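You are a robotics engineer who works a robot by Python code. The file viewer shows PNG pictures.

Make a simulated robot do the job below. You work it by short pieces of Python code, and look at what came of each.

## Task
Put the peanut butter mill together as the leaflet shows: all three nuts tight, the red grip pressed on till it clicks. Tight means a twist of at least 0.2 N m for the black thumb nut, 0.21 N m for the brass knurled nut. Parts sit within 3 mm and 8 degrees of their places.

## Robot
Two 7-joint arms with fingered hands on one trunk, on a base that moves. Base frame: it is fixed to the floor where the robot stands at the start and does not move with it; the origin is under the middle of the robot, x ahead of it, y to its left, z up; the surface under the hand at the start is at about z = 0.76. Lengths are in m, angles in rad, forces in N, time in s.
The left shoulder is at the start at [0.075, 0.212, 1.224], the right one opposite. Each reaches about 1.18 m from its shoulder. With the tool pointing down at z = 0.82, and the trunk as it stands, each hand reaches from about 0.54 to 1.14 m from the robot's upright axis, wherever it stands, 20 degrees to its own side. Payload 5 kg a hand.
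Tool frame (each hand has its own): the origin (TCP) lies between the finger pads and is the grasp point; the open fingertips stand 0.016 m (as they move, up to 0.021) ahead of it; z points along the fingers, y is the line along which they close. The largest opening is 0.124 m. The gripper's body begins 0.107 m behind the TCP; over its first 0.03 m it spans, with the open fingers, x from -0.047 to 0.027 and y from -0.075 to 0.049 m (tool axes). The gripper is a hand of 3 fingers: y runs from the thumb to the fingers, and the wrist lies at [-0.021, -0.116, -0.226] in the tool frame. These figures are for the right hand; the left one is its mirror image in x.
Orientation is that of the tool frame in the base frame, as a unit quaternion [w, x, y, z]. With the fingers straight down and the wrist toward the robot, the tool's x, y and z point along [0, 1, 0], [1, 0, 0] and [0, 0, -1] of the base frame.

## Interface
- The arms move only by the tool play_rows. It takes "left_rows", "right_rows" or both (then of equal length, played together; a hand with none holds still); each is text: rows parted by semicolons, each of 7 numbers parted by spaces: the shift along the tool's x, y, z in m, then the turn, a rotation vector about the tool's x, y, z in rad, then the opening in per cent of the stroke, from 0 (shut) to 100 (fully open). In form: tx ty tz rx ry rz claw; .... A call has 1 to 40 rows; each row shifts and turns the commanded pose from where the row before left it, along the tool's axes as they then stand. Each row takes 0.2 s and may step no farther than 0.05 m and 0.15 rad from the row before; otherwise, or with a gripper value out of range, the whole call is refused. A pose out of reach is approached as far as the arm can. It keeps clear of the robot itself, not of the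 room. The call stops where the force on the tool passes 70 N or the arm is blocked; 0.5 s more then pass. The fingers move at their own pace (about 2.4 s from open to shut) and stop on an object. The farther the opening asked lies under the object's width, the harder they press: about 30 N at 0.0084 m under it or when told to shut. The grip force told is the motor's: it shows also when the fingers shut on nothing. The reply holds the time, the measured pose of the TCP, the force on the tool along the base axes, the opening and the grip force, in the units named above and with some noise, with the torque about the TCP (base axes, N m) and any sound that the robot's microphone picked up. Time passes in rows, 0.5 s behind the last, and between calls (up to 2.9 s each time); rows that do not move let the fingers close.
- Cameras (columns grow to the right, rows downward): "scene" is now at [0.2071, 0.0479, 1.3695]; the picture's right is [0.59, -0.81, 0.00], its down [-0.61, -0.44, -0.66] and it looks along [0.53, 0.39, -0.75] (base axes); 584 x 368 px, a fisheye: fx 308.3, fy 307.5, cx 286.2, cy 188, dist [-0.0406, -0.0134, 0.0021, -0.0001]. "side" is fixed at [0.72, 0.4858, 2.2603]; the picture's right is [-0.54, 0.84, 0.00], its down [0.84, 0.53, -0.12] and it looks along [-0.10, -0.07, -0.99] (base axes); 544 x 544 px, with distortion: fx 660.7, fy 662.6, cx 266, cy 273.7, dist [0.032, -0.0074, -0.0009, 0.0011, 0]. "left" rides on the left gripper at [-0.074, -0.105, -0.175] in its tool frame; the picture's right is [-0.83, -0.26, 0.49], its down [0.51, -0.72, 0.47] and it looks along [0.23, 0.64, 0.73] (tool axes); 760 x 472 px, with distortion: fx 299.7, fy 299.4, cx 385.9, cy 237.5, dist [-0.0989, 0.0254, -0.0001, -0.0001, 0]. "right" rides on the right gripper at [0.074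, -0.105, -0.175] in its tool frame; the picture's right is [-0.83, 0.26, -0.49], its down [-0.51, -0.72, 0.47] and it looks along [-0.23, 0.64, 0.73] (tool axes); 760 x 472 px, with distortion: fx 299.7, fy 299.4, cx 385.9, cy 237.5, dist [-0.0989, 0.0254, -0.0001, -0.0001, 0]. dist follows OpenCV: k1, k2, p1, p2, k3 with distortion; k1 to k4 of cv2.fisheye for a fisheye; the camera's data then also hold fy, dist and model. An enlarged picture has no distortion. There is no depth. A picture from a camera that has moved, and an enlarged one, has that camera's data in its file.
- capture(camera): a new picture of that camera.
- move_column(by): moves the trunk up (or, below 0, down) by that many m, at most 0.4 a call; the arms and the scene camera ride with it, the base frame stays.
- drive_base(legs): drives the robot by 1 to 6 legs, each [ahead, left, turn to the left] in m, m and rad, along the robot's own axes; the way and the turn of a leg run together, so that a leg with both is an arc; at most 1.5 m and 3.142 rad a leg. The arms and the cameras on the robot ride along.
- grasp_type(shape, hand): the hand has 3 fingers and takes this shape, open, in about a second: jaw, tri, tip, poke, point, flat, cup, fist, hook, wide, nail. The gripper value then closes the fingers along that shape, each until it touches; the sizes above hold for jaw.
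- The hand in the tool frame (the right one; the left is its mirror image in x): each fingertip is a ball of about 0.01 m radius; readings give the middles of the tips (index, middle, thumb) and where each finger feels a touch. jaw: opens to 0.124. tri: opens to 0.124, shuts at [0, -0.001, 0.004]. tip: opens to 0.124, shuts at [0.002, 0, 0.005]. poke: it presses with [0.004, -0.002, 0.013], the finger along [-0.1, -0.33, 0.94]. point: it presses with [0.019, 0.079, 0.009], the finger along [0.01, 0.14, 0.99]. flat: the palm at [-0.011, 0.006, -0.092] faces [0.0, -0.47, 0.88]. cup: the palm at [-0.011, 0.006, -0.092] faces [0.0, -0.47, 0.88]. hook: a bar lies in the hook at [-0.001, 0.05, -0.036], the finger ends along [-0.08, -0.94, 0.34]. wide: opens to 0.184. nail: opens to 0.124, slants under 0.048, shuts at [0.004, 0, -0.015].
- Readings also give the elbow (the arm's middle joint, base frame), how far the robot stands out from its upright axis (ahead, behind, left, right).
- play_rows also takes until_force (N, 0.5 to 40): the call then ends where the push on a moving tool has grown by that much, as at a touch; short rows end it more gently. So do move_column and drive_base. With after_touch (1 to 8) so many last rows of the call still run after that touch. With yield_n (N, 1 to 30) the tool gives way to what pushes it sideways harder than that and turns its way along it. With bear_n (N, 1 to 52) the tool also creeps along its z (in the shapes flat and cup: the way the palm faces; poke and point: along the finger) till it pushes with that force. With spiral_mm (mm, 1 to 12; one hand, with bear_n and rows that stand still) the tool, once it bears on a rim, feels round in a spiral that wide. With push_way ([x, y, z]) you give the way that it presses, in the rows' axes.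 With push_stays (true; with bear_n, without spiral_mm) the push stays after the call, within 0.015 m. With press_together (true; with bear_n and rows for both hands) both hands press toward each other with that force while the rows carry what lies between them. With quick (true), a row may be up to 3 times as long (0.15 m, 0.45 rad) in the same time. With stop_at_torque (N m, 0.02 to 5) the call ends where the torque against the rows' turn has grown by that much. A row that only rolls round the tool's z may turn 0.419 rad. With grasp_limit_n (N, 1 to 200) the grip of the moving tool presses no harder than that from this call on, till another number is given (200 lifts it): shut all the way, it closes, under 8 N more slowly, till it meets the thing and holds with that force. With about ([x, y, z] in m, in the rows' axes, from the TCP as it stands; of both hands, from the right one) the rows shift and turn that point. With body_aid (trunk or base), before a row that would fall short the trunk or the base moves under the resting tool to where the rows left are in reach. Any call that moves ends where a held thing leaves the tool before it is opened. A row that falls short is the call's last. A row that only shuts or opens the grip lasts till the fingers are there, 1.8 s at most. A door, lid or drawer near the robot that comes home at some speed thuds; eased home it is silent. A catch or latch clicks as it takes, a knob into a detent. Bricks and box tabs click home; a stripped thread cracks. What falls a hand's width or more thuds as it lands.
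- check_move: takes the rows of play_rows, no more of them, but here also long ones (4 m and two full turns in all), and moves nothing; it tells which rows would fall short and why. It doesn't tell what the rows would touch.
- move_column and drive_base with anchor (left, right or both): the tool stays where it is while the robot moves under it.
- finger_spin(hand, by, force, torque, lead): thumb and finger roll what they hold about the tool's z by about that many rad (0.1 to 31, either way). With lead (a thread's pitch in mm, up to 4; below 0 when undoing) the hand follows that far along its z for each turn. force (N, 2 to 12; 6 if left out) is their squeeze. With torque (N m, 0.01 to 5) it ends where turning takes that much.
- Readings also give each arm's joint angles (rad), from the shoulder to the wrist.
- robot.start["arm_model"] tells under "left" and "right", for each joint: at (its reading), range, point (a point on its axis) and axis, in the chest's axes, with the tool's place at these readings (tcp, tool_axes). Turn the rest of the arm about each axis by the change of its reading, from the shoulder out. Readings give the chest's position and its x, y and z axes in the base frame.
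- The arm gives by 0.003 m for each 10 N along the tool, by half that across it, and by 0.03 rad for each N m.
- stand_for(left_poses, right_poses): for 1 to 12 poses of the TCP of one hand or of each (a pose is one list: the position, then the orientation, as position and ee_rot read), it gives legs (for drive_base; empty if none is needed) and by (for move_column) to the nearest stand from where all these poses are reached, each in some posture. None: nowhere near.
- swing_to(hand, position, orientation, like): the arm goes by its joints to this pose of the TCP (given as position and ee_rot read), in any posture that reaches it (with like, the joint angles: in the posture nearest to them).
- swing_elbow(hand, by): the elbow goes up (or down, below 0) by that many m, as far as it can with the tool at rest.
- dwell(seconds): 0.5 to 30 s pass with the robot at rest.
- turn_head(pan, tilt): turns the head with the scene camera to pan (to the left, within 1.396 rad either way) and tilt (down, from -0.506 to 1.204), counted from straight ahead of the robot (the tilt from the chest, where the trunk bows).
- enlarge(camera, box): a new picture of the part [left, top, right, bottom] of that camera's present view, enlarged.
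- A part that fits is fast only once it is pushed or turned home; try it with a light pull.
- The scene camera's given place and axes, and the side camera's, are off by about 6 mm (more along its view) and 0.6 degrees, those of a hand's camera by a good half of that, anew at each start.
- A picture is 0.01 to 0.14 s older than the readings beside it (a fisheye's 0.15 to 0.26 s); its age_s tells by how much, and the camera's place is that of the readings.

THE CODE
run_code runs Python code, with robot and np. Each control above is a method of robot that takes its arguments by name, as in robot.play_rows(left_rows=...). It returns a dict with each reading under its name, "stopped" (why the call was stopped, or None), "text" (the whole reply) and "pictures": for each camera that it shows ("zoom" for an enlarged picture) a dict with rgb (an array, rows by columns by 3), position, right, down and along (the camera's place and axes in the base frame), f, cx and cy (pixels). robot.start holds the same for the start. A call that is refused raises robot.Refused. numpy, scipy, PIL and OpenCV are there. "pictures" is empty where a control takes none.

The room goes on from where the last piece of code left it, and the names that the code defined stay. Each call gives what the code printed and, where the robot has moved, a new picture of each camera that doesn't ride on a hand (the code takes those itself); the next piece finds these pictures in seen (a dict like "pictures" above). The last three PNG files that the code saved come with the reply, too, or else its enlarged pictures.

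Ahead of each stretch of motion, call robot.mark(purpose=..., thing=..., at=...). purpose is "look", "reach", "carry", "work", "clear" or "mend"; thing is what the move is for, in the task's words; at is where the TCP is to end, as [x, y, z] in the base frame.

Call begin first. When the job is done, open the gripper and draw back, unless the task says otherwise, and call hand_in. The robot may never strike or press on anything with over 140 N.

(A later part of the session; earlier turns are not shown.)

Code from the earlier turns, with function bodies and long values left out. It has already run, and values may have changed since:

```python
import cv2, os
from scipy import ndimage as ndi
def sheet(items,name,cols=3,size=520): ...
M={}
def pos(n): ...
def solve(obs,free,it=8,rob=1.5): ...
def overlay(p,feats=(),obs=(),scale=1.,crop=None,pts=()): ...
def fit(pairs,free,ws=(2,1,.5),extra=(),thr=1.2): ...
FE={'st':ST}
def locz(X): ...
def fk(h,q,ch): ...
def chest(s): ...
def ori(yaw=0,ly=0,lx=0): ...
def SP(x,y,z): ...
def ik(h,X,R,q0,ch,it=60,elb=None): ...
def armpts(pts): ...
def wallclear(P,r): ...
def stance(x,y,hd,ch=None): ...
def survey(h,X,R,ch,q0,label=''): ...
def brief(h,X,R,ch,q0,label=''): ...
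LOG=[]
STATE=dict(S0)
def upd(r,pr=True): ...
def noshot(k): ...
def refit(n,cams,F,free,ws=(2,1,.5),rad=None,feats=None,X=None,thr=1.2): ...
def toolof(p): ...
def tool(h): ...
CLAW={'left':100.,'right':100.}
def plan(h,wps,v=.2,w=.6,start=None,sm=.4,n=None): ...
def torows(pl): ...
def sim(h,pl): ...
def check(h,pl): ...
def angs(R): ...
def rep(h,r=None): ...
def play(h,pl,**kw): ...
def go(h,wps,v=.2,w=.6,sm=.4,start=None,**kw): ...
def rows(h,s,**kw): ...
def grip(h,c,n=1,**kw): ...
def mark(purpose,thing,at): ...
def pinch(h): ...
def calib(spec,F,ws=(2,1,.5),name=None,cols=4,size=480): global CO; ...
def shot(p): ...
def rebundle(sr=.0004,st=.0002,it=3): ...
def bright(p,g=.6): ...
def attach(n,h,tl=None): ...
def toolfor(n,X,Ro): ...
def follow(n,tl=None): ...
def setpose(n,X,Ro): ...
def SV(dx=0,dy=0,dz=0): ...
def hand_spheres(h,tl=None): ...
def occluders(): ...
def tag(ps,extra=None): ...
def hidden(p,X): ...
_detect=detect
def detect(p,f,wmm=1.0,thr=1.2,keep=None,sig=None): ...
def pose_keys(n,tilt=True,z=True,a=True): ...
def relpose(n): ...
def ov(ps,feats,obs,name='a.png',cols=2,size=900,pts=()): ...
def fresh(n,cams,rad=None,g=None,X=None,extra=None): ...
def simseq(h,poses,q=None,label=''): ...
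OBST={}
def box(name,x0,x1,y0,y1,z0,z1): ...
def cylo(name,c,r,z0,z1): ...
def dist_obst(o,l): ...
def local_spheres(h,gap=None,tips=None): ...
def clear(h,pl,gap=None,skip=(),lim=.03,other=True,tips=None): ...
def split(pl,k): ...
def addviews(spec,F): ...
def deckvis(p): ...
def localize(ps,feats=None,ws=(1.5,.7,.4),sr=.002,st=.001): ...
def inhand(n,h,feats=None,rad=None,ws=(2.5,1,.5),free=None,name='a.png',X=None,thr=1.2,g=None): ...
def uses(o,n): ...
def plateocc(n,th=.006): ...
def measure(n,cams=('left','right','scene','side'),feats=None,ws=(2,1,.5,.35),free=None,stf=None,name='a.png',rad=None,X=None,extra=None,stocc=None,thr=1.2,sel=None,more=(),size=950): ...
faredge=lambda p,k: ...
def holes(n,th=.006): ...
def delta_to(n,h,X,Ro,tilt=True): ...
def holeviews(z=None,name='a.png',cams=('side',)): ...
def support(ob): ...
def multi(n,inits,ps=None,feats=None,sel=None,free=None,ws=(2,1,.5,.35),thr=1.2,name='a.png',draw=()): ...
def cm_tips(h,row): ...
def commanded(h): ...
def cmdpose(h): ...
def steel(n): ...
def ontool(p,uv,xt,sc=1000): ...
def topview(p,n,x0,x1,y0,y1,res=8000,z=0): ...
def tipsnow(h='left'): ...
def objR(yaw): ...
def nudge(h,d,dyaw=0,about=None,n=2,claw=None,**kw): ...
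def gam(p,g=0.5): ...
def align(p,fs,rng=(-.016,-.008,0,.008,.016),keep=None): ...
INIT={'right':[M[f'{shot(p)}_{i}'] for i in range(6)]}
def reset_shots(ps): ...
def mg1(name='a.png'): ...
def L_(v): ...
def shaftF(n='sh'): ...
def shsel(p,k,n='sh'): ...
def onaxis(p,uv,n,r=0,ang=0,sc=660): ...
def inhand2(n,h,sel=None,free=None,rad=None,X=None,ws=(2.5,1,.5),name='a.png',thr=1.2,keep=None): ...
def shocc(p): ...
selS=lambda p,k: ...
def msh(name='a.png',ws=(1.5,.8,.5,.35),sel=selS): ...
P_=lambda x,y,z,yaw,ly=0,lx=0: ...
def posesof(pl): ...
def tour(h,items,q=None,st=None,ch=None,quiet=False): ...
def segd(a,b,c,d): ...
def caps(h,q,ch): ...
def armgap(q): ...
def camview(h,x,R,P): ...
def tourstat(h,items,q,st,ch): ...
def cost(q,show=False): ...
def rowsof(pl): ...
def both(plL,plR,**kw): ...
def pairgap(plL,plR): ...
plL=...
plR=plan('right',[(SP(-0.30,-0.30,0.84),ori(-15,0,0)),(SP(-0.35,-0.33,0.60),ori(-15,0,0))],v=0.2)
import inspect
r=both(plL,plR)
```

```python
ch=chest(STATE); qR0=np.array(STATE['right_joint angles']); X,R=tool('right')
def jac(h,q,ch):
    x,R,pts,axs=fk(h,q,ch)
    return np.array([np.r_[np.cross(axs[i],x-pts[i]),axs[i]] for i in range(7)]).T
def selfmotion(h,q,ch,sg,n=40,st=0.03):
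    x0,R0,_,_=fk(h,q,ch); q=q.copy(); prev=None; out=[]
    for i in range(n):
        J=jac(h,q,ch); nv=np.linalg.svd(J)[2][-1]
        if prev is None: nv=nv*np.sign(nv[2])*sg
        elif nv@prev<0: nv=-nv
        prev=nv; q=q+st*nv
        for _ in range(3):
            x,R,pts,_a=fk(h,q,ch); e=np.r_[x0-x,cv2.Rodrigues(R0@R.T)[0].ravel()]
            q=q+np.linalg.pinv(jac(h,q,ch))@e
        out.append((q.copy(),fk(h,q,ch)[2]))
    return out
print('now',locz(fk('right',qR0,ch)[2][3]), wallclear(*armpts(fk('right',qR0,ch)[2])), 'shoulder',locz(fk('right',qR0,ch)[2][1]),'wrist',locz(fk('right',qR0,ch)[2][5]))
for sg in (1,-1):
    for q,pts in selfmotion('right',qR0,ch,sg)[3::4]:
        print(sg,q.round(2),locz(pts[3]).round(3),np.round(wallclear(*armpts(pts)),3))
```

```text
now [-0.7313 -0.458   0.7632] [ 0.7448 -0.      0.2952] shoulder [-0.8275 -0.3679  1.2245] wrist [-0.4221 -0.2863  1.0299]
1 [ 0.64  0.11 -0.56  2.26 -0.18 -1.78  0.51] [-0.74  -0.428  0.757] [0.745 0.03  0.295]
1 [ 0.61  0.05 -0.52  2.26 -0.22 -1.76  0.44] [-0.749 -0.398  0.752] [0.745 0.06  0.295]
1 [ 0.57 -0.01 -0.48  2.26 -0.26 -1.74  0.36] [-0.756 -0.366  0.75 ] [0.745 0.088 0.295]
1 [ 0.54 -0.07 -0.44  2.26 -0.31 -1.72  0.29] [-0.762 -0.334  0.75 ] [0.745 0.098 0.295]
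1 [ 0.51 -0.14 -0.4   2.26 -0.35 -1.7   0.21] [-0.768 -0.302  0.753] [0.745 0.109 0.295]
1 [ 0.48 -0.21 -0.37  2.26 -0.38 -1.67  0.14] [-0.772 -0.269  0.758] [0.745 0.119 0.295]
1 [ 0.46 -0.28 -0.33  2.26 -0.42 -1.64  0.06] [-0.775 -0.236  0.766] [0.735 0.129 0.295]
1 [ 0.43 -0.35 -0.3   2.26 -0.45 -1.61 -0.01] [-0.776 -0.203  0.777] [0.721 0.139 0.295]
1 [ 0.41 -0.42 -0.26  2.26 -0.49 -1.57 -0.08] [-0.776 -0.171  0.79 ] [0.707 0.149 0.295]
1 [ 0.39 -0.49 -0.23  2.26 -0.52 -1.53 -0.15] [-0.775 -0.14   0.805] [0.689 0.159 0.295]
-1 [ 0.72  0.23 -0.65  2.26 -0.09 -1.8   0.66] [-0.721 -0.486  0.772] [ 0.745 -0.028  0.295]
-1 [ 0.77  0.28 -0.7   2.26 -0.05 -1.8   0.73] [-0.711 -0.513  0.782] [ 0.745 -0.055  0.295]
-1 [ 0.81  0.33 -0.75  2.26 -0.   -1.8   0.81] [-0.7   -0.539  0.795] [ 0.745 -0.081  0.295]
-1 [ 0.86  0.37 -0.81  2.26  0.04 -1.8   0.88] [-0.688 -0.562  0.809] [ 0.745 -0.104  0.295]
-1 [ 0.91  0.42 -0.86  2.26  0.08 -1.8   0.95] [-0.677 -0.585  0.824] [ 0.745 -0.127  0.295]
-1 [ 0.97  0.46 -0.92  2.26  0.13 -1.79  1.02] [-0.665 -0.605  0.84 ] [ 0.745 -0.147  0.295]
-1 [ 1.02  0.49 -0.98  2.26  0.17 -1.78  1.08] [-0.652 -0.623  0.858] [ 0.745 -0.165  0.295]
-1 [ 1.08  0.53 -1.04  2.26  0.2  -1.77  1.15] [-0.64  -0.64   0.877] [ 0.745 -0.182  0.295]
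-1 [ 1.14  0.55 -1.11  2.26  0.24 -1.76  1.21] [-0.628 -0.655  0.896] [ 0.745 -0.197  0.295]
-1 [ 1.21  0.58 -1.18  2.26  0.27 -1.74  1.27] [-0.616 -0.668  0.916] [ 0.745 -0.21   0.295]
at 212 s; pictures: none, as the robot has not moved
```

```python
qRs=selfmotion('right',qR0,ch,1)[11][0]
def gapto(qL,qR_): return min(segd(a_,b_,e,f)-r1-r2 for a_,b_,r1 in caps('right',qR_,ch)[0][1:] for e,f,r2 in caps('left',qL,ch)[0][1:])
items=[('via',P_(-0.075,-0.07,1.05,20,15)),('preburr',P_(-0.10,-0.15,0.93,35,30)),('burr',P_(-0.107,-0.194,0.77,35,30)),('up',P_(-0.1,-0.19,1.05,35,30)),('top',P_(0,0,1.05,31,30)),('seat',P_(0,0,0.89,31,30)),('top',P_(0,0,1.05,31,30)),
('aug',P_(-0.078,-0.286,0.80,30,25)),('up',P_(-0.078,-0.286,1.05,30,25)),('top',P_(0,0,1.07,31,25)),
('hs',P_(0.077,-0.30,0.81,0,25)),('top',P_(0,0,1.07,0,25)),('washB',P_(-0.058,-0.344,0.762,0,0)),('stud',P_(0,-0.066,0.93,0,0)),('washA',P_(0.148,-0.349,0.762,0,0)),('stud',P_(0,0.066,0.93,0,0)),
('nutB',P_(0.126,-0.418,0.77,-20,0)),('stud',P_(0,-0.066,0.93,0,0)),('bnut',P_(0.023,-0.44,0.77,-30,0)),('top',P_(0,0,1.05,0,0)),('crank',P_(-0.02,-0.33,0.78,0,0)),('top',P_(0,0,1.05,0,0)),('red',P_(-0.127,-0.377,0.80,0,0))]
q=np.array(STATE['left_joint angles']); st=tool('left')
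for it in items:
    o=tour('left',[it],q=q,st=st); q=o[it[0]][0]; st=it[1]; print('     gap',round(gapto(q,qRs),3))
```

```text
via        q [ 1.22  0.68 -0.35  2.12  0.53 -1.94  1.21] mg 0.06(j6) err 0.0000 elb [-0.37  0.25  0.96] wr [-0.21 -0.04  1.26] clr [0.17 0.42 0.21]
     gap 0.224
preburr    q [ 0.95  0.54 -0.45  2.2   0.13 -1.77  1.6 ] mg 0.07(j6) err 0.0000 elb [-0.45  0.21  0.86] wr [-0.27 -0.11  1.11] clr [0.21 0.35 0.18]
     gap 0.091
burr       q [ 0.79  0.48 -0.58  2.02 -0.07 -1.49  1.71] mg 0.25(j6) err 0.0000 elb [-0.51  0.2   0.82] wr [-0.28 -0.15  0.95] clr [0.27 0.31 0.14]
     gap 0.021
up         q [ 1.2   0.42 -0.45  2.2   0.17 -2.02  1.53] mg -0.02(j6) err 0.0000 elb [-0.37  0.13  0.91] wr [-0.27 -0.15  1.23] clr [0.3  0.31 0.15]
     gap 0.118
top        q [ 1.08  0.67 -0.12  2.03  0.47 -1.71  1.27] mg -0.01(j6) err 0.0000 elb [-0.41  0.26  0.93] wr [-0.17  0.05  1.23] clr [0.21 0.32 0.17]
     gap 0.28
seat       q [ 0.81  0.64 -0.12  1.97  0.35 -1.42  1.28] mg 0.31(j6) err 0.0000 elb [-0.49  0.27  0.87] wr [-0.17  0.05  1.07] clr [0.21 0.51 0.16]
     gap 0.236
top        q [ 1.08  0.67 -0.12  2.03  0.47 -1.71  1.27] mg 0.30(j6) err 0.0000 elb [-0.41  0.26  0.93] wr [-0.17  0.05  1.23] clr [0.21 0.51 0.16]
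     gap 0.28
aug        q [ 0.96  0.3  -0.63  1.87 -0.08 -1.59  1.54] mg 0.30(j6) err 0.0000 elb [-0.46  0.1   0.82] wr [-0.24 -0.24  1.  ] clr [0.21 0.21 0.12]
     gap -0.003
up         q [ 1.29  0.22 -0.52  2.    0.06 -2.03  1.4 ] mg -0.02(j6) err 0.0000 elb [-0.35  0.03  0.92] wr [-0.24 -0.24  1.25] clr [0.38 0.21 0.13]
     gap 0.061
top        q [ 1.15  0.58 -0.09  2.    0.38 -1.86  1.13] mg -0.02(j6) err 0.0000 elb [-0.38  0.22  0.93] wr [-0.16  0.04  1.27] clr [0.24 0.22 0.16]
     gap 0.265
hs         q [ 1.17  0.27 -0.44  1.41  0.39 -1.18  0.82] mg 0.16(j6) err 0.0000 elb [-0.38  0.06  0.88] wr [-0.04 -0.19  1.01] clr [0.24 0.27 0.08]
     gap 0.121
top        q [ 1.15  0.71 -0.06  1.87  0.87 -1.63  0.73] mg 0.38(j6) err 0.0000 elb [-0.39  0.27  0.96] wr [-0.12  0.11  1.27] clr [0.19 0.28 0.08]
     gap 0.333
washB      q [ 1.16  0.24 -0.78  1.6   0.08 -1.57  0.98] mg 0.38(j6) err 0.0000 elb [-0.39  0.04  0.87] wr [-0.17 -0.32  0.99] clr [0.19 0.14 0.09]
     gap -0.006
stud       q [ 1.17  0.65 -0.44  1.86  0.47 -1.67  0.73] mg 0.34(j6) err 0.0000 elb [-0.38  0.24  0.94] wr [-0.12 -0.04  1.16] clr [0.22 0.14 0.1 ]
     gap 0.224
washA      q [ 1.47  0.09 -0.71  0.86  0.17 -1.18  0.79] mg 0.35(j6) err 0.0000 elb [-0.31 -0.05  0.98] wr [ 0.03 -0.33  0.99] clr [0.23 0.13 0.12]
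     gap 0.059
stud       q [ 1.04  0.86 -0.29  1.87  0.63 -1.54  0.64] mg 0.46(j6) err 0.0000 elb [-0.43  0.33  0.97] wr [-0.12  0.09  1.16] clr [0.15 0.14 0.11]
     gap 0.312
nutB       q [ 1.5   0.05 -0.74  0.83  0.36 -1.06  0.46] mg 0.45(j2) err 0.0000 elb [-0.31 -0.07  0.99] wr [ 0.02 -0.36  1.  ] clr [0.15 0.1  0.12]
     gap 0.044
stud       q [ 1.18  0.66 -0.45  1.86  0.47 -1.67  0.73] mg 0.34(j6) err 0.0000 elb [-0.38  0.24  0.94] wr [-0.12 -0.04  1.16] clr [0.22 0.11 0.12]
     gap 0.225
bnut       q [ 1.35  0.14 -0.8   1.21  0.4  -1.19  0.45] mg 0.35(j6) err 0.0000 elb [-0.34 -0.02  0.93] wr [-0.07 -0.36  1.  ] clr [0.22 0.09 0.1 ]
     gap 0.036
top        q [ 1.3   0.74 -0.35  1.88  0.62 -1.8   0.65] mg 0.20(j6) err 0.0000 elb [-0.36  0.27  1.  ] wr [-0.12  0.02  1.28] clr [0.19 0.1  0.1 ]
     gap 0.306
crank      q [ 1.22  0.26 -0.77  1.54  0.14 -1.54  0.96] mg 0.21(j6) err 0.0000 elb [-0.37  0.05  0.89] wr [-0.14 -0.31  1.01] clr [0.19 0.15 0.1 ]
     gap 0.032
top        q [ 1.31  0.74 -0.35  1.88  0.62 -1.8   0.65] mg 0.20(j6) err 0.0000 elb [-0.36  0.27  1.  ] wr [-0.12  0.02  1.28] clr [0.19 0.16 0.1 ]
     gap 0.306
red        q [ 1.18  0.22 -0.86  1.74  0.08 -1.73  1.08] mg 0.19(j6) err 0.0000 elb [-0.39  0.03  0.87] wr [-0.24 -0.36  1.03] clr [0.19 0.1  0.13]
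     gap -0.04
at 212 s; pictures: none, as the robot has not moved
```

```python
q=np.array(STATE['left_joint angles']); st=tool('left'); QL=[]
for it in items:
    o=tour('left',[it],q=q,st=st,quiet=True); q=o[it[0]][0]; st=it[1]; QL.append(q)
def evalq(qt):
    x,R,pts,_=fk('right',qt,ch)
    path=[wallclear(*armpts(fk('right',qR0+(qt-qR0)*s,ch)[2]))[1] for s in np.linspace(0,1,6)]
    print(np.round(qt,2),'tcp',locz(x).round(3),'ang',np.round(angs(R)),'elb',locz(pts[3]).round(2),'wr',locz(pts[5]).round(2),'wall',np.round(path,2),'gap %.3f'%min(gapto(q_,qt) for q_ in QL))
for qt in ([0.3,-0.05,-0.4,2.1,-0.3,-1.3,0.25],[0.2,-0.05,-0.4,2.1,-0.3,-1.2,0.25],[0.1,-0.05,-0.35,2.1,-0.3,-1.1,0.25],[0.3,-0.05,-0.4,1.9,-0.3,-1.1,0.25],[0.1,-0.1,-0.3,2.2,-0.3,-1.3,0.25],[0.0,-0.1,-0.3,2.26,-0.3,-1.3,0.2]):
    evalq(np.array(qt))
```

```text
[ 0.3  -0.05 -0.4   2.1  -0.3  -1.3   0.25] tcp [-0.332 -0.284  0.65 ] ang [-11.   0.   1.] elb [-0.88 -0.32  0.75] wr [-0.45 -0.28  0.87] wall [-0.    0.03  0.06  0.09  0.1   0.1 ] gap 0.042
[ 0.2  -0.05 -0.4   2.1  -0.3  -1.2   0.25] tcp [-0.367 -0.266  0.618] ang [-10.  -1.   0.] elb [-0.92 -0.3   0.76] wr [-0.49 -0.27  0.84] wall [-0.    0.03  0.06  0.09  0.1   0.11] gap 0.080
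[ 0.1  -0.05 -0.35  2.1  -0.3  -1.1   0.25] tcp [-0.405 -0.278  0.585] ang [-12.  -2.   0.] elb [-0.97 -0.29  0.77] wr [-0.52 -0.28  0.81] wall [-0.    0.03  0.07  0.09  0.1   0.11] gap 0.127
[ 0.3  -0.05 -0.4   1.9  -0.3  -1.1   0.25] tcp [-0.317 -0.268  0.564] ang [-8.  1.  1.] elb [-0.88 -0.32  0.75] wr [-0.44 -0.27  0.79] wall [-0.    0.03  0.06  0.09  0.1   0.1 ] gap 0.078
[ 0.1  -0.1  -0.3   2.2  -0.3  -1.3   0.25] tcp [-0.426 -0.298  0.621] ang [-18.  -2.  -6.] elb [-0.96 -0.27  0.77] wr [-0.52 -0.3   0.86] wall [-0.    0.04  0.07  0.09  0.11  0.12] gap 0.115
[ 0.   -0.1  -0.3   2.26 -0.3  -1.3   0.2 ] tcp [-0.477 -0.291  0.617] ang [-16.  -2.  -8.] elb [-1.   -0.26  0.79] wr [-0.56 -0.3   0.86] wall [-0.    0.04  0.08  0.1   0.11  0.12] gap 0.146
at 212 s; pictures: none, as the robot has not moved
```

```python
for qt in ([0.2,0.05,-0.4,2.1,-0.2,-1.2,0.35],[0.15,0.05,-0.38,2.1,-0.2,-1.15,0.33],[0.18,0.04,-0.38,2.05,-0.2,-1.12,0.33]):
    evalq(np.array(qt))
qt=np.array([0.18,0.04,-0.38,2.05,-0.2,-1.12,0.33])
xT,RT,pts,_=fk('right',qt,ch)
print(xT, RT, pts[3])
from scipy.spatial.transform import Rotation as Rot_
def quat(R):
    q=Rot_.from_matrix(R).as_quat(); return [float(q[3]),float(q[0]),float(q[1]),float(q[2])]
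print(quat(RT), quat(tool('right')[1]), STATE['right_ee_rot'])
```

```text
[ 0.2   0.05 -0.4   2.1  -0.2  -1.2   0.35] tcp [-0.385 -0.281  0.599] ang [-11.  -4.  -2.] elb [-0.93 -0.35  0.76] wr [-0.5  -0.3   0.83] wall [-0.    0.02  0.04  0.07  0.09  0.09] gap 0.108
[ 0.15  0.05 -0.38  2.1  -0.2  -1.15  0.33] tcp [-0.404 -0.284  0.584] ang [-11.  -4.  -2.] elb [-0.96 -0.34  0.76] wr [-0.52 -0.3   0.81] wall [-0.    0.02  0.05  0.07  0.09  0.1 ] gap 0.131
[ 0.18  0.04 -0.38  2.05 -0.2  -1.12  0.33] tcp [-0.386 -0.283  0.574] ang [-11.  -4.  -1.] elb [-0.94 -0.34  0.76] wr [-0.5 -0.3  0.8] wall [-0.    0.02  0.05  0.07  0.09  0.1 ] gap 0.126
[0.3524 0.0024 0.5736] [[-0.2054  0.978  -0.0334]
 [ 0.9757  0.2074  0.0713]
 [ 0.0767 -0.0179 -0.9969]] [-0.1357 -0.2708  0.7592]
[-0.035430901599584314, 0.6292995478310998, 0.7761642479570533, 0.017198561122251408] [0.0023702587064672147, 0.6572794639235544, 0.7536430538723705, -0.0004853122260583678] [0.001, 0.658, 0.753, 0.0]
at 212 s; pictures: none, as the robot has not moved
```

```python
mark('mend','right arm off the wall',xT)
try:
    r=robot.swing_to(hand='right',position=[float(v) for v in xT],orientation=quat(RT),like=[float(v) for v in qt]); upd(r,False)
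    print(r['stopped']); rep('right'); print([l for l in r['text'].split('\n') if 'lean' in l or 'stop' in l or 'chest' in l or 'robot x' in l])
except robot.Refused as e: print('refused',e)
rep('left')
```

```text
None
right t 214.3 at [-0.3868 -0.2844  0.5739] ang [-11.09  -4.37  -1.33] F [0.8 0.1 0. ] T [ 0.01  0.03 -0.01] gap 0.1239 grip 0.0
   tips [[0.0091, 0.0714, 0.0051], [-0.0162, 0.0721, 0.0054], [-0.0001, -0.0728, 0.0023]] q [0.183, 0.052, -0.389, 2.051, -0.199, -1.126, 0.346] elb [-0.94 -0.35  0.76] clr [0.772 0.094 0.265]
['robot x, y, heading: [-0.1234, -0.0494, 0.139]', 'chest position: [-0.0671, -0.0421, 1.2336]', 'chest axes: [[0.8723, 0.1188, -0.4744], [-0.1349, 0.9909, 0.0], [0.4701, 0.064, 0.8803]]', 'stops so far: 1']
left t 214.3 at [-0.0162 -0.0153  1.0482] ang [4.46 3.85 2.31] F [0.9 0.5 0.1] T [-0.01  0.    0.01] gap 0.0354 grip 0.1
   tips [[-0.0012, 0.0263, 0.0056], [0.0115, -0.0036, -0.0564], [-0.0001, -0.0271, 0.0038]] q [1.281, 0.785, -0.38, 1.955, 0.628, -1.772, 0.824] elb [-0.37  0.29  1.  ] clr [0.171 0.471 0.24 ]
at 214 s; pictures: scene, side
```

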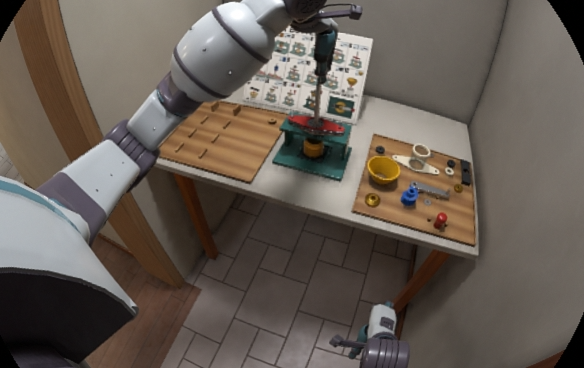

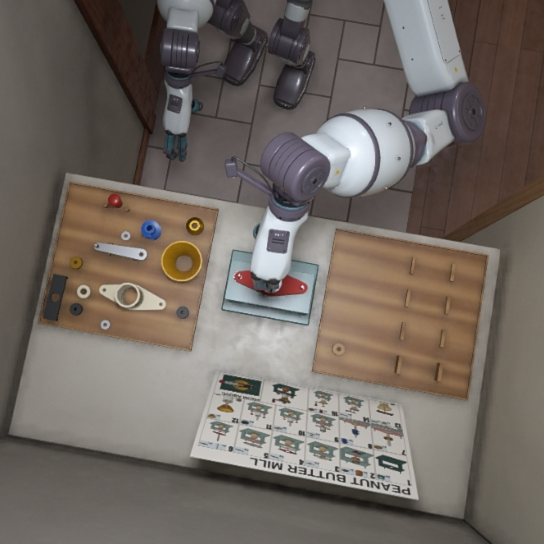

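```python
print([l['robot x, y, heading'] for l in LOG[-8:]])
def guard(h,pl,minclr=0.04,mingap=0.03,pr=True):
    ch=chest(STATE); q=np.array(STATE[h+'_joint angles']); o='left' if h=='right' else 'right'; qo=np.array(STATE[o+'_joint angles'])
    cl=[];mg=[];er=[];gp=[]
    for Xi,Qi,c in pl[1]:
        q,e,m_,pts=ik(h,Xi,Qi,q,ch,it=10); cl.append(wallclear(*armpts(pts))); mg.append(m_); er.append(e)
        gp.append(min(segd(a_,b_,e_,f)-r1-r2 for a_,b_,r1 in caps(h,q,ch)[0][1:] for e_,f,r2 in caps(o,qo,ch)[0][1:]))
    cl=np.min(cl,0); mg=np.min(mg,0)
    if pr: print('guard: rows',len(pl[1]),'clr',cl.round(3),'armgap %.3f'%min(gp),'margin %.2f(j%d)'%(mg.min(),mg.argmin()+1),'err %.4f'%max(er),'q',q.round(2))
    assert cl.min()>minclr and min(gp)>mingap and mg.min()>0.0, 'unsafe path'
def mv(h,wps,v=0.2,w=0.6,start=None,**kw):
    pl=plan(h,wps,v=v,w=w,start=start); guard(h,pl); clear(h,pl); return play(h,pl,**kw)
pl=plan('left',[P_(-0.075,-0.07,1.048,20,15),P_(-0.10,-0.15,0.93,35,30)],v=0.15,w=0.5)
guard('left',pl); clear('left',pl); check('left',pl)
print(np.round(locz(cmdpose('left')[0]),4), np.round(locz(pl[0][0]),4))
```

```text
[[-0.1234, -0.0494, 0.139], [-0.1234, -0.0494, 0.139], [-0.1234, -0.0494, 0.139], [-0.1234, -0.0494, 0.139], [-0.1234, -0.0494, 0.139], [-0.1234, -0.0494, 0.139], [-0.1234, -0.0496, 0.138], [-0.1234, -0.0494, 0.139]]
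guard: rows 11 clr [0.174 0.349 0.183] armgap 0.263 margin 0.09(j6) err 0.0000 q [ 0.95  0.54 -0.45  2.2   0.13 -1.77  1.59]
clear: shaft 13.4 mm (row 1)
sim rows 11 q [ 0.95  0.54 -0.45  2.2   0.13 -1.77  1.59] minmargin [1.69 0.94 2.12 0.31 2.24 0.09 1.41] elb [-0.45  0.21  0.86] clr [0.174 0.349 0.183]
every row is in reach
left fingertips at the last pose, as now bent (base frame): [[0.581, 0.259, 0.927], [0.529, 0.255, 0.974], [0.551, 0.213, 0.928]]
[-0.016  -0.0139  1.0498] [-0.0162 -0.0153  1.0482]
at 214 s; pictures: scene, side
```

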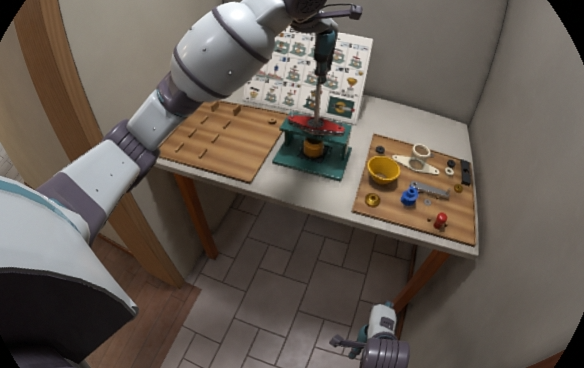

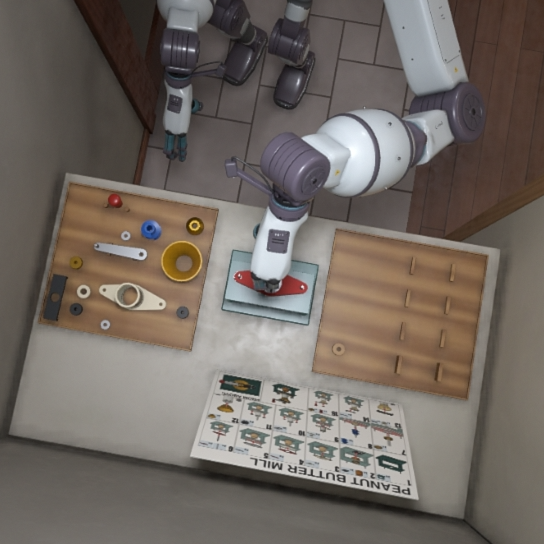

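```python
def L2(n): return locz(pos(n))
for n in ['bu','aug','hop','hs','hst','nutA','nutB','washA','washB','bush','bnut']:
    try: print(n, L2(n).round(4))
    except Exception as e: print(n,'?',e)
print([k for k in M if k.endswith('.x')] if any(k.endswith('.x') for k in M) else list(M)[:60])
cylo('hop',L2('hop')[:2],0.045,0.79,0.81); cylo('hop2',L2('hop')[:2],0.03,0.765,0.79)
cylo('aug',L2('aug')[:2],0.021,0.765,0.811); cylo('hst',L2('hst')[:2],0.027,0.765,0.829)
mark('reach','brass burr',SP(-0.107,-0.194,0.768))
mv('left',[P_(-0.075,-0.07,1.048,20,15),P_(-0.108,-0.165,0.90,35,30,1.5)],v=0.15,w=0.5)
r=robot.grasp_type(shape='nail',hand='left'); upd(r,False); CLAW['left']=100; rep('left')
```

```text
bu [-0.1071 -0.1939  0.7794]
aug [-0.0782 -0.2868  0.8112]
hop [-0.019  -0.2026  0.81  ]
hs [ 0.0769 -0.3018  0.7712]
hst [ 0.0769 -0.3017  0.8289]
nutA [ 0.0908 -0.1833  0.7798]
nutB [ 0.126  -0.4196  0.7799]
washA [ 0.1483 -0.3507  0.7679]
washB [-0.0579 -0.3457  0.7681]
bush [ 0.0843 -0.411   0.7778]
bnut [ 0.0234 -0.4414  0.7805]
['p_studL.x', 'p_studR.x', 'p_dFL.x', 'p_dFR.x', 'p_dNR.x', 'p_dNL.x', 'p_g1a.x', 'p_g1b.x', 'p_hL.x', 'p_hR.x', 'p_spL.x', 'p_spR.x', 'p_shaft.x', 'p_nutA.x', 'p_burr.x', 'p_washA.x', 'p_crankH.x', 'p_bnut.x', 'p_steelc.x', 'p_steelb.x', 'st.x', 'g1.x', 'hs.x', 'spt.x', 'stp.x', 'g2.x', 'nutA.x', 'nutB.x', 'bnut.x', 'washA.x', 'washB.x', 'bush.x', 'hop.x', 'hst.x', 'burr.x', 'aug.x', 'jar.x', 'dr.x', 'A.x', 'B.x', 'C.x', 'sh.x', 'bu.x']
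guard: rows 12 clr [0.174 0.33  0.177] armgap 0.232 margin 0.09(j6) err 0.0000 q [ 0.91  0.52 -0.5   2.19  0.05 -1.73  1.63]
clear: shaft 13.4 mm (row 1)
left t 217.9 at [-0.1094 -0.1651  0.8989] ang [36.   29.86  1.27] F [0.2 0.1 0.1] T [ 0.01 -0.02  0.  ] gap 0.0354 grip 0.1
   tips [[-0.0012, 0.0263, 0.0056], [0.0115, -0.0036, -0.0564], [-0.0001, -0.0271, 0.0038]] q [0.942, 0.562, -0.543, 2.192, 0.075, -1.737, 1.681] elb [-0.45  0.22  0.86] clr [0.265 0.329 0.179]
   ! left joints allow a turn about the tool's z of: [1.745, -0.349]
   ! stops so far: 1
left t 218.8 at [-0.1095 -0.1653  0.8989] ang [35.99 29.85  1.29] F [-0.3  0.  -0.7] T [-0.02 -0.    0.  ] gap 0.1114 grip 0.1
   tips [[0.0006, 0.0704, 0.0028], [0.0115, -0.0036, -0.0564], [-0.0001, -0.0718, 0.002]] q [0.942, 0.562, -0.543, 2.192, 0.075, -1.737, 1.681] elb [-0.45  0.22  0.86] clr [0.265 0.329 0.179]
at 219 s; pictures: scene, side
```

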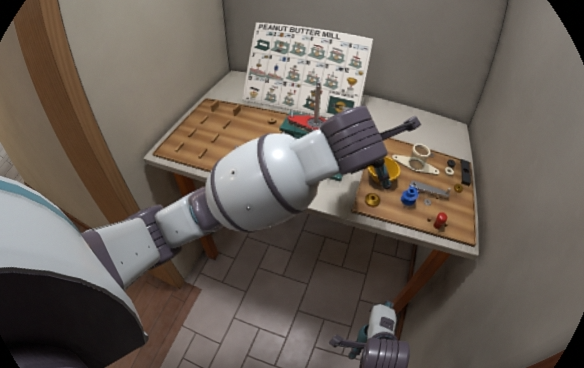

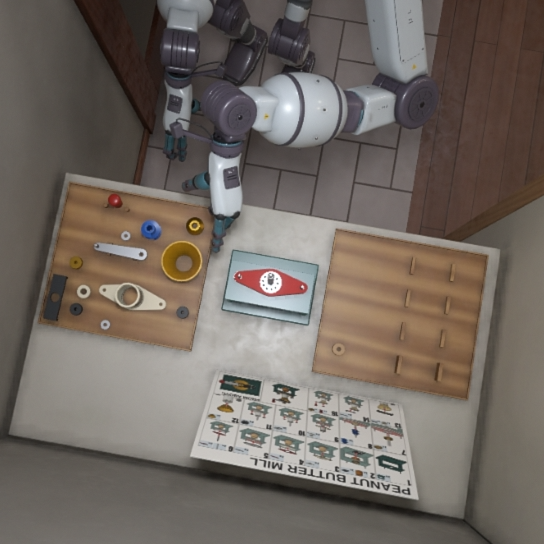

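```python
ps=fresh('bu',('left','scene'),rad=0.035)
print([p['cam'] for p in ps], L2('bu'))
fs=[FE['bu'][k] for k in FE['bu']]
print([type(f) for f in fs])
fl=[]
for f in fs: fl+= f if isinstance(f,list) else [f]
old=L2('bu').copy()
ob=fit([(ps[0],f) for f in fl],lambda k:k in ('bu.x','bu.y','bu.a'),ws=(2,1,0.5))
print(L2('bu'),(L2('bu')-old)*1000, np.degrees(M['bu.a']-M['st.a']))
ov(ps,fl,ob,'a.png',cols=2,size=900)
```

```text
['left', 'scene'] [-0.1071 -0.1939  0.7794]
[<class 'function'>, <class 'function'>, <class 'function'>, <class 'function'>]
[-0.1071 -0.1946  0.7794] [ 0.0442 -0.68    0.    ] 101.56022374310649
Traceback (most recent call last):
  File "code168", line 10, in <module>
    ov(ps,fl,ob,'a.png',cols=2,size=900)
    ~~^^^^^^^^^^^^^^^^^^^^^^^^^^^^^^^^^^
TypeError: list indices must be integers or slices, not str
at 222 s; pictures: 1985_zoom.png, 1986_zoom.png
```

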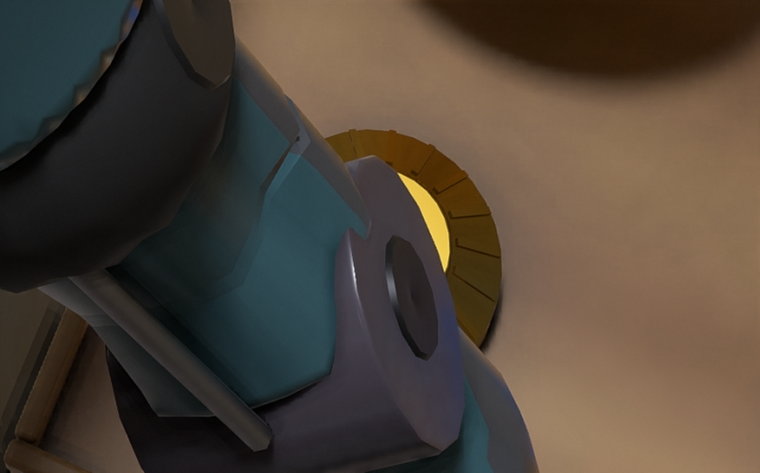

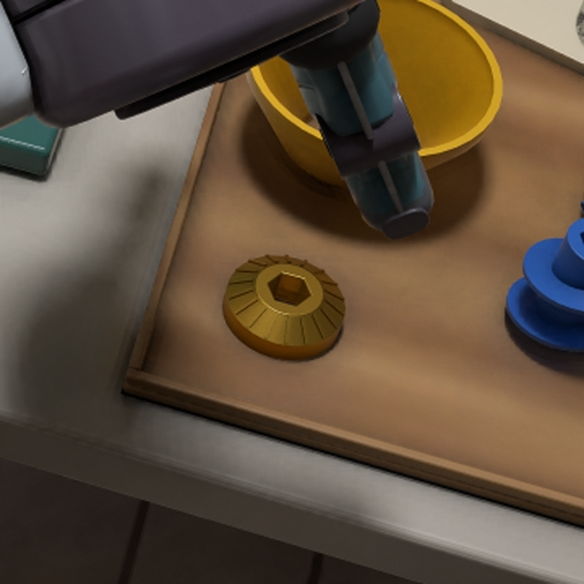

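```python
M['bu.a']=1.9689; M['bu.x'],M['bu.y']=SP(*old)[:2]
print(L2('bu'), np.degrees(M['bu.a']-M['st.a']))
BALL=np.array([-0.003,0.0003,-0.0152])
def nailpose(X,yaw,ly,lx=1.5):
    R=ori(yaw,ly,lx); return X-R@BALL,R
b=pos('bu').copy(); b[2]=0.7818
Xg,Rg=nailpose(b,35,30)
print(locz(Xg))
pl=plan('left',[(Xg+[0,0,0.028],Rg,{'claw':33})],v=0.06,w=0.4)
guard('left',pl); clear('left',pl); print([round(r_[2]) for r_ in pl[1]])
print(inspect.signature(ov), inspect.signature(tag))
```

```text
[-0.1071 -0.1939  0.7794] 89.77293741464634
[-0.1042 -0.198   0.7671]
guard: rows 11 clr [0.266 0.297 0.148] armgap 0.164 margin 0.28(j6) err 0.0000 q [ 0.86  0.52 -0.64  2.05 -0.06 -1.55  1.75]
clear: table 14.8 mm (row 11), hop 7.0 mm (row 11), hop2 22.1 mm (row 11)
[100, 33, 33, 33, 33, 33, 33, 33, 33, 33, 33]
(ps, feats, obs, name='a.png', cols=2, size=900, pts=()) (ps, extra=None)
at 224 s; pictures: none, as the robot has not moved
```

```python
pl=plan('left',[(Xg+[0,0,0.028],Rg,{'claw':33})],v=0.048,w=0.4)
play('left',pl)
ps=fresh('bu',('left','scene'),rad=0.05)
sheet([p['rgb'] for p in ps],'a.png',2,900)
```

```text
left t 229.1 at [-0.102  -0.1936  0.7963] ang [35.54 30.29  1.15] F [ 0.   0.3 -0.8] T [0.02 0.02 0.  ] gap 0.041 grip 0.0
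   tips [[-0.004, 0.0302, -0.0156], [0.0115, -0.0036, -0.0564], [-0.0019, -0.0317, -0.0153]] q [0.857, 0.527, -0.634, 2.047, -0.045, -1.541, 1.756] elb [-0.49  0.21  0.84] clr [0.287 0.302 0.148]
   ! left joints allow a turn about the tool's z of: [6.283, -0.698]
   ! stops so far: 1
Traceback (most recent call last):
  File "code170", line 4, in <module>
    sheet([p['rgb'] for p in ps],'a.png',2,900)
    ~~~~~^^^^^^^^^^^^^^^^^^^^^^^^^^^^^^^^^^^^^^
  File "code8", line 6, in sheet
    im=it if isinstance(it,Image.Image) else Image.fromarray(it['rgb'])
                                                             ~~^^^^^^^
IndexError: only integers, slices (`:`), ellipsis (`...`), numpy.newaxis (`None`) and integer or boolean arrays are valid indices
at 229 s; pictures: scene, side, 1996_zoom.png, 1997_zoom.png
```

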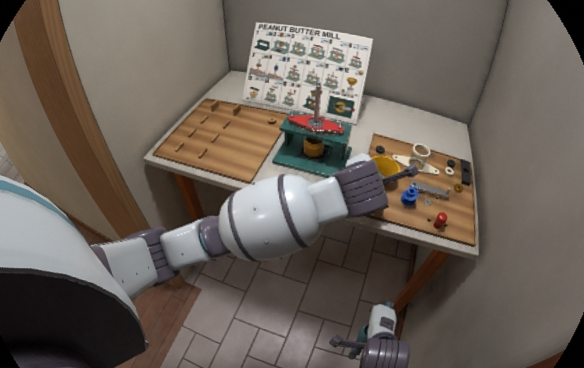

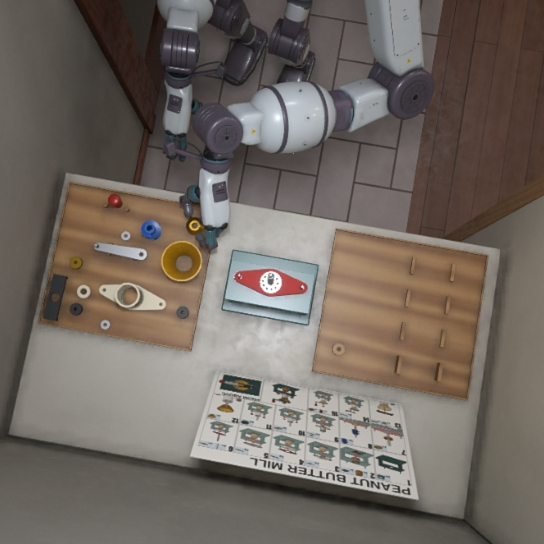

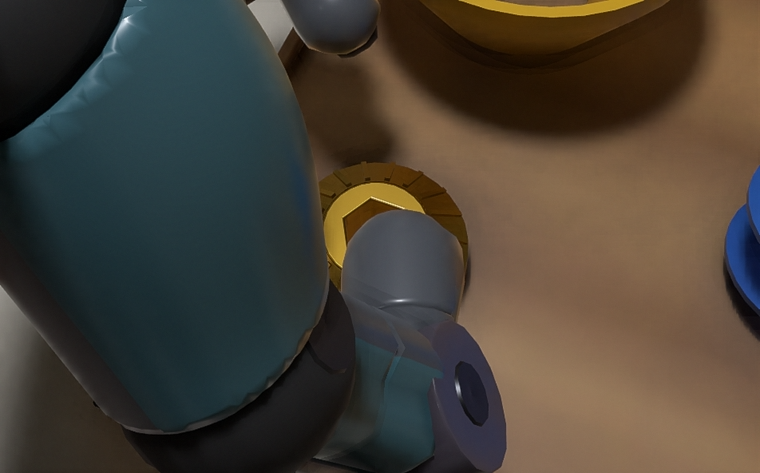

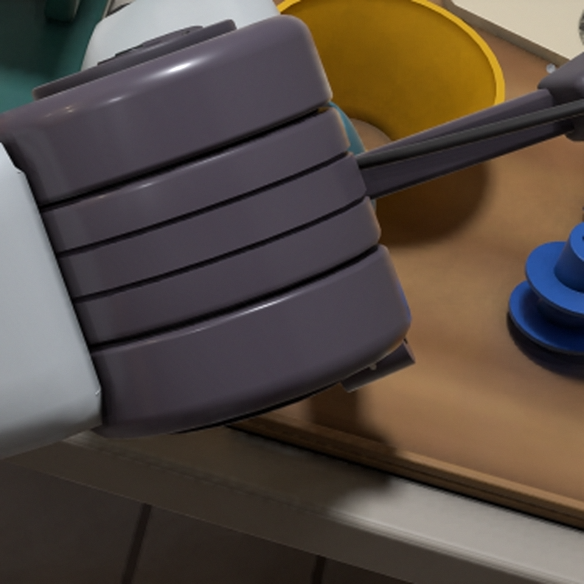

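```python
print(type(ob), len(ob), type(ob[0]), (ob[0].keys() if isinstance(ob[0],dict) else [type(x) for x in ob[0]]))
import dis
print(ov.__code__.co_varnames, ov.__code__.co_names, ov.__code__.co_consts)
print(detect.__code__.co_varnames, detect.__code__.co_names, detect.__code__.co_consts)
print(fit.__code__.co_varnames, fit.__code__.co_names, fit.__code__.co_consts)
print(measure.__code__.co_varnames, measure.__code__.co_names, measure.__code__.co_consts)
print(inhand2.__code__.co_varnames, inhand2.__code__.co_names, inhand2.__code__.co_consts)
```

```text
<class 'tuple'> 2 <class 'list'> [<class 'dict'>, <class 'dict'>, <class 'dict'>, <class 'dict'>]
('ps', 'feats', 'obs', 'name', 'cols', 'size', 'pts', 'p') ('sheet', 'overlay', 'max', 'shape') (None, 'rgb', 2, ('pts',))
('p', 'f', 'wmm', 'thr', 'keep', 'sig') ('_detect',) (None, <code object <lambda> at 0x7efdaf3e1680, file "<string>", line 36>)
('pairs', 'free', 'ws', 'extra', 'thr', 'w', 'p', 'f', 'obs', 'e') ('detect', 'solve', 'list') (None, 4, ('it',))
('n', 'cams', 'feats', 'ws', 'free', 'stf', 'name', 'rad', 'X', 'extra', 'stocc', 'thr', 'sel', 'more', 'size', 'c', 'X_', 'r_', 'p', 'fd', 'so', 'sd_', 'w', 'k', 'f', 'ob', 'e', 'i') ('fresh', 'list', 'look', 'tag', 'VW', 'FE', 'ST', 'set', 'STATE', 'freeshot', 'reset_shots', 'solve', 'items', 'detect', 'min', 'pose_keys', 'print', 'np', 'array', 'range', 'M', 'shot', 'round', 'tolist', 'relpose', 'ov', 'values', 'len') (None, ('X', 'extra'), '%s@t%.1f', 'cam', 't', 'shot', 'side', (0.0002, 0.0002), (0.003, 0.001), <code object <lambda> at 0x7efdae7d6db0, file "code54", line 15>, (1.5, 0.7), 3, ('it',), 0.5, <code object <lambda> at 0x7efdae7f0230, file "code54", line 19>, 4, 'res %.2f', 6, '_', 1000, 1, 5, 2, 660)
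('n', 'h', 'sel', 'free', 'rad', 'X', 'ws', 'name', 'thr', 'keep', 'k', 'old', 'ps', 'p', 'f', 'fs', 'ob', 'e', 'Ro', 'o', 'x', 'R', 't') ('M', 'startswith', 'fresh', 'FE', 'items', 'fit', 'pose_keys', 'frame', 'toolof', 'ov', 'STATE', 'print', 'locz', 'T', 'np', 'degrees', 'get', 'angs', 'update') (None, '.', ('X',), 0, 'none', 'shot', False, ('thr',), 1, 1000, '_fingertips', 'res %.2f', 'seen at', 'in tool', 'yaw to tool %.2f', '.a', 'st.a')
at 229 s; pictures: none, as the robot has not moved
```

```python
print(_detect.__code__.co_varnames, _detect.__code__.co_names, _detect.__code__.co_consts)
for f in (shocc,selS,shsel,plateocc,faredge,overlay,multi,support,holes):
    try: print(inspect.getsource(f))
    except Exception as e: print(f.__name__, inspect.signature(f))
print({k:(type(v),getattr(v,'shape',None)) for k,v in ob[0][0].items()})
ins=list(dis.get_instructions(_detect))
for i,x in enumerate(ins):
    if x.argval=='keep' or (isinstance(x.argval,tuple) and 'keep' in x.argval): print([(y.opname,y.argval) for y in ins[i:i+8]])
print(ps[0].keys())
```

```text
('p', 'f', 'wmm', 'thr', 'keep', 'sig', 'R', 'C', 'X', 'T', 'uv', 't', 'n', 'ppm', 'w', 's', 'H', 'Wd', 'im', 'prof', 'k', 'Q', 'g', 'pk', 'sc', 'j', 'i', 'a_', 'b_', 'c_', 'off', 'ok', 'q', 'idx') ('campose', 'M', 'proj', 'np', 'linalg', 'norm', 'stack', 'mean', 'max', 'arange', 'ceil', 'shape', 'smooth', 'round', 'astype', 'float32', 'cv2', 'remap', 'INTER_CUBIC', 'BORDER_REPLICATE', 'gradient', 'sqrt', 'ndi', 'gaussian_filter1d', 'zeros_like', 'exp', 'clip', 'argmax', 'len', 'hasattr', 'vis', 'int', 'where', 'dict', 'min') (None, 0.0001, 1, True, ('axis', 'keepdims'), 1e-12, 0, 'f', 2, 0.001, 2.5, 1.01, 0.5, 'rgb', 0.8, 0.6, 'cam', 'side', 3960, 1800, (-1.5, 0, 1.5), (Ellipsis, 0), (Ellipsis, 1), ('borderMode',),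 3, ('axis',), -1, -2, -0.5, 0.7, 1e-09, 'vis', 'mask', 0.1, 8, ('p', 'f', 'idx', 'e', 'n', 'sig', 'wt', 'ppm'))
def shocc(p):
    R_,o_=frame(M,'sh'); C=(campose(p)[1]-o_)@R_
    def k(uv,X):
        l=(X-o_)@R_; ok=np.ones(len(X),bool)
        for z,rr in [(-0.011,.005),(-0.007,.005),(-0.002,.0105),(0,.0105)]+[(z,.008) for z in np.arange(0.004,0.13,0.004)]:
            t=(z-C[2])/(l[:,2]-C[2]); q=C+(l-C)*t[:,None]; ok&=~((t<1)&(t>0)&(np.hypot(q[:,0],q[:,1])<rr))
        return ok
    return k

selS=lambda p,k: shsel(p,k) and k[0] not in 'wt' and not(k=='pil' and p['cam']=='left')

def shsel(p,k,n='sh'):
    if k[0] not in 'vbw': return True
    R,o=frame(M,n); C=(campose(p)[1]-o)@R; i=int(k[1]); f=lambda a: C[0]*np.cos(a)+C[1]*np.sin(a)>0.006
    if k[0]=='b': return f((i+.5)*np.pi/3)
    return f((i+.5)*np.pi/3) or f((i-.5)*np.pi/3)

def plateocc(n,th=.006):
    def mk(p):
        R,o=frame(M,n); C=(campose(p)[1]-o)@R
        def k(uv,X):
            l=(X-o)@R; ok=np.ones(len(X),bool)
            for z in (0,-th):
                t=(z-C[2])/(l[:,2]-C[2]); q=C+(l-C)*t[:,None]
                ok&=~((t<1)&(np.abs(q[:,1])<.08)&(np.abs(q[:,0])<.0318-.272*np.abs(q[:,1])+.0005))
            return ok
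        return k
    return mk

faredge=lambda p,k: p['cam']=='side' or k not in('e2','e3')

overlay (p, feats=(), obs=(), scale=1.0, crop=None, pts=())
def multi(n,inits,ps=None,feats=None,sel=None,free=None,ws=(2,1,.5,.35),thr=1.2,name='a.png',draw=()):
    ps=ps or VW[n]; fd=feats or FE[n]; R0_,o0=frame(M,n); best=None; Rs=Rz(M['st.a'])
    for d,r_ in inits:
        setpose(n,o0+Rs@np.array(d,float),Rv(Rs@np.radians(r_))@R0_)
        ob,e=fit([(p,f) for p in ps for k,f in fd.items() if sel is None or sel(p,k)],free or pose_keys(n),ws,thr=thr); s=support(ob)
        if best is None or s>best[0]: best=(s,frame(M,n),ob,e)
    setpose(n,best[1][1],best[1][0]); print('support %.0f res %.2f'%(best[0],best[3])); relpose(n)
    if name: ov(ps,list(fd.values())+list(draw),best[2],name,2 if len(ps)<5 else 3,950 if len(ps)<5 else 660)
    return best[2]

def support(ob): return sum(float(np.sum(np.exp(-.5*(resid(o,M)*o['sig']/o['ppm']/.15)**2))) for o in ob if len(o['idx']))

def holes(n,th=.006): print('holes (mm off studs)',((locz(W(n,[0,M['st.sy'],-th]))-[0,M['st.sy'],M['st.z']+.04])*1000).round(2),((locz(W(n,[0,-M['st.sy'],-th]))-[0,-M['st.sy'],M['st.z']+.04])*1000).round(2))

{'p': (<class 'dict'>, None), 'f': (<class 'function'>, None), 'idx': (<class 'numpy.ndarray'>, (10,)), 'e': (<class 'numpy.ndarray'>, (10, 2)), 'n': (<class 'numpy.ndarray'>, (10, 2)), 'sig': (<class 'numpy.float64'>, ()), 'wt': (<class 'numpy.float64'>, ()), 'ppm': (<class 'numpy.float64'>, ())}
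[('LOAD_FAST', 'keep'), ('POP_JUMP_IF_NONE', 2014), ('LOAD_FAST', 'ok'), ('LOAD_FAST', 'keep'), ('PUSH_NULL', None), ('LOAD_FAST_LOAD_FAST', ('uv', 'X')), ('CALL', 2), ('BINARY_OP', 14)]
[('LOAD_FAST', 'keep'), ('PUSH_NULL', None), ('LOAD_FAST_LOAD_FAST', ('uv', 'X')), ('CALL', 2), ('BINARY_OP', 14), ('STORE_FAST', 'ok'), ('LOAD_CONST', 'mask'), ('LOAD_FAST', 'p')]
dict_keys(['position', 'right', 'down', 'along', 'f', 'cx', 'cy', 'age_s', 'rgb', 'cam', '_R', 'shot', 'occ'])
at 229 s; pictures: none, as the robot has not moved
```

```python
def maskkeep(p,m,er=5):
    m=ndi.binary_erosion(m,iterations=er) if er else m
    def k(uv,X):
        u=np.clip(np.round(uv[:,0]).astype(int),0,m.shape[1]-1); v=np.clip(np.round(uv[:,1]).astype(int),0,m.shape[0]-1)
        return m[v,u]
    return k
def warm(p,r=1.35):
    im=cv2.GaussianBlur(np.array(p['rgb']).astype(np.float32),(0,0),1.0); return im[...,0]>r*im[...,2]+2
def mfit(n,ps,feats=None,free=None,keeps=None,ws=(2,1,.5),sel=None,name='a.png',thr=1.2,cols=2,size=950,draw=(),extra=(),pts=()):
    fd=feats or FE[n]; free=free or pose_keys(n,False,False,True)
    for w in ws:
        ob=[detect(p,f,w,thr,keeps[i] if keeps else None) for i,p in enumerate(ps) for k,f in fd.items() if sel is None or sel(p,k)]
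        e=solve(ob+list(extra),free,it=4)
    print('res %.2f n %d'%(e,sum(len(o['idx']) for o in ob))); relpose(n)
    if name: ov(ps,list(fd.values())+list(draw),ob,name,min(cols,len(ps)),size,pts)
    return ob
ps=fresh('bu',('left',),rad=0.035)
old=dict(M)
ob=mfit('bu',ps,keeps=[maskkeep(ps[0],warm(ps[0]))],ws=(1.5,1,.5),size=1300)
x,R=tool('left'); print('ball mid',locz(x+R@BALL))
```

```text
res 0.75 n 26
bu at [-0.1089 -0.1933  0.7794] yaw 92.34 top leans (x,y) deg [0. 0.]
ball mid [-0.105  -0.1895  0.811 ]
at 229 s; pictures: a.png
```

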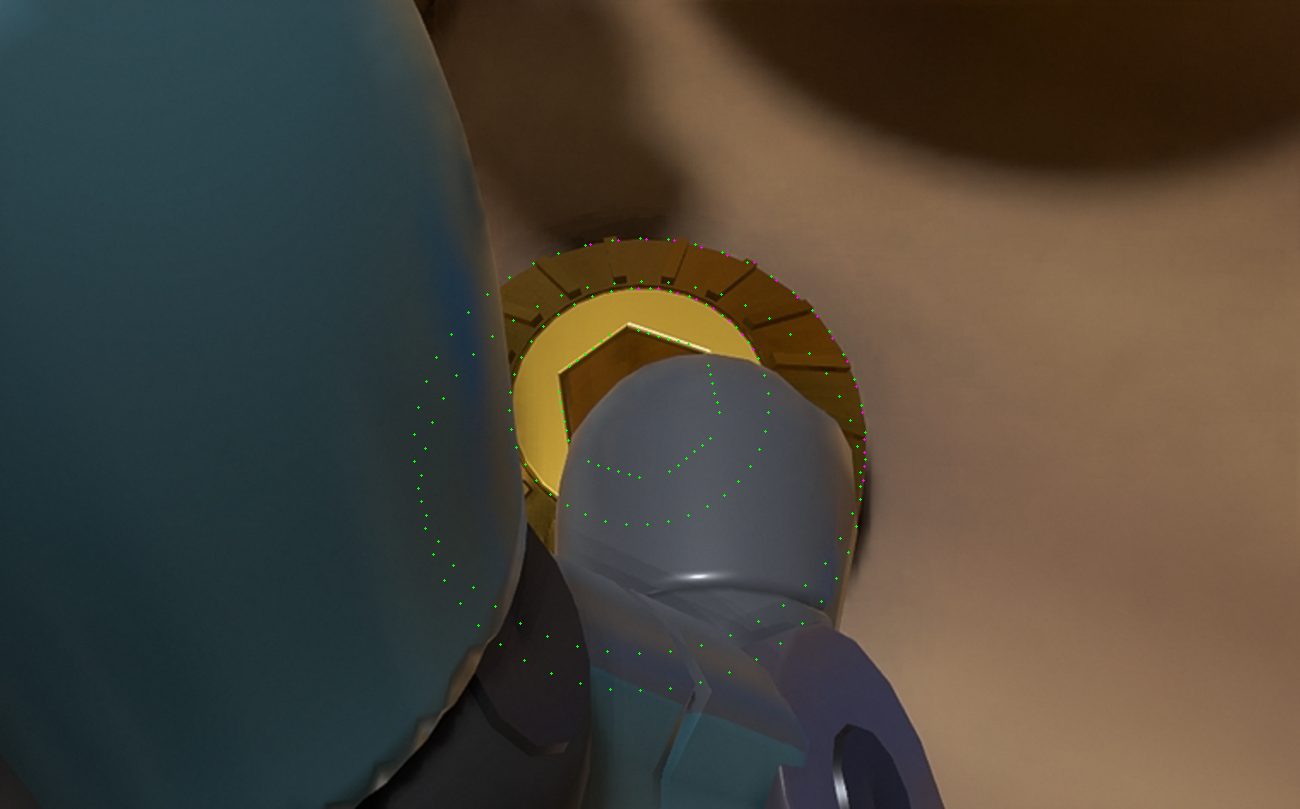

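```python
b=SP(-0.1084,-0.1935,0.7818)
Xg,Rg=nailpose(b,35,30)
print('cmd',locz(cmdpose('left')[0]),angs(cmdpose('left')[1]))
pl=plan('left',[(Xg+[0,0,0.014],Rg),(Xg,Rg)],v=0.02,w=0.3,start=cmdpose('left'))
guard('left',pl)
r=play('left',pl,until_force=3)
x,R=tool('left'); print('ball mid',locz(x+R@BALL))
ps=fresh('bu',('left',),rad=0.04)
ob=mfit('bu',ps,keeps=[maskkeep(ps[0],warm(ps[0]),3)],ws=(1.5,1,.5),size=1300)
```

```text
cmd [-0.1012 -0.1964  0.7974] [35.5403 30.29    1.1516]
guard: rows 10 clr [0.289 0.297 0.14 ] armgap 0.150 margin 0.46(j6) err 0.0000 q [ 0.83  0.52 -0.65  2.01 -0.08 -1.5   1.78]
left t 231.7 at [-0.1074 -0.1977  0.7673] ang [35.49 29.73  1.42] F [-0.5 -0.4 -0.2] T [0.02 0.   0.02] gap 0.041 grip 0.0
   tips [[-0.004, 0.0302, -0.0156], [0.0115, -0.0036, -0.0564], [-0.0019, -0.0317, -0.0153]] q [0.831, 0.522, -0.656, 2.016, -0.082, -1.503, 1.777] elb [-0.5   0.21  0.83] clr [0.292 0.297 0.141]
   ! left joints allow a turn about the tool's z of: [6.283, -0.873]
   ! stops so far: 1
ball mid [-0.1103 -0.1937  0.782 ]
res 0.67 n 93
bu at [-0.1086 -0.1935  0.7794] yaw 89.14 top leans (x,y) deg [0. 0.]
at 232 s; pictures: scene, side, a.png
```

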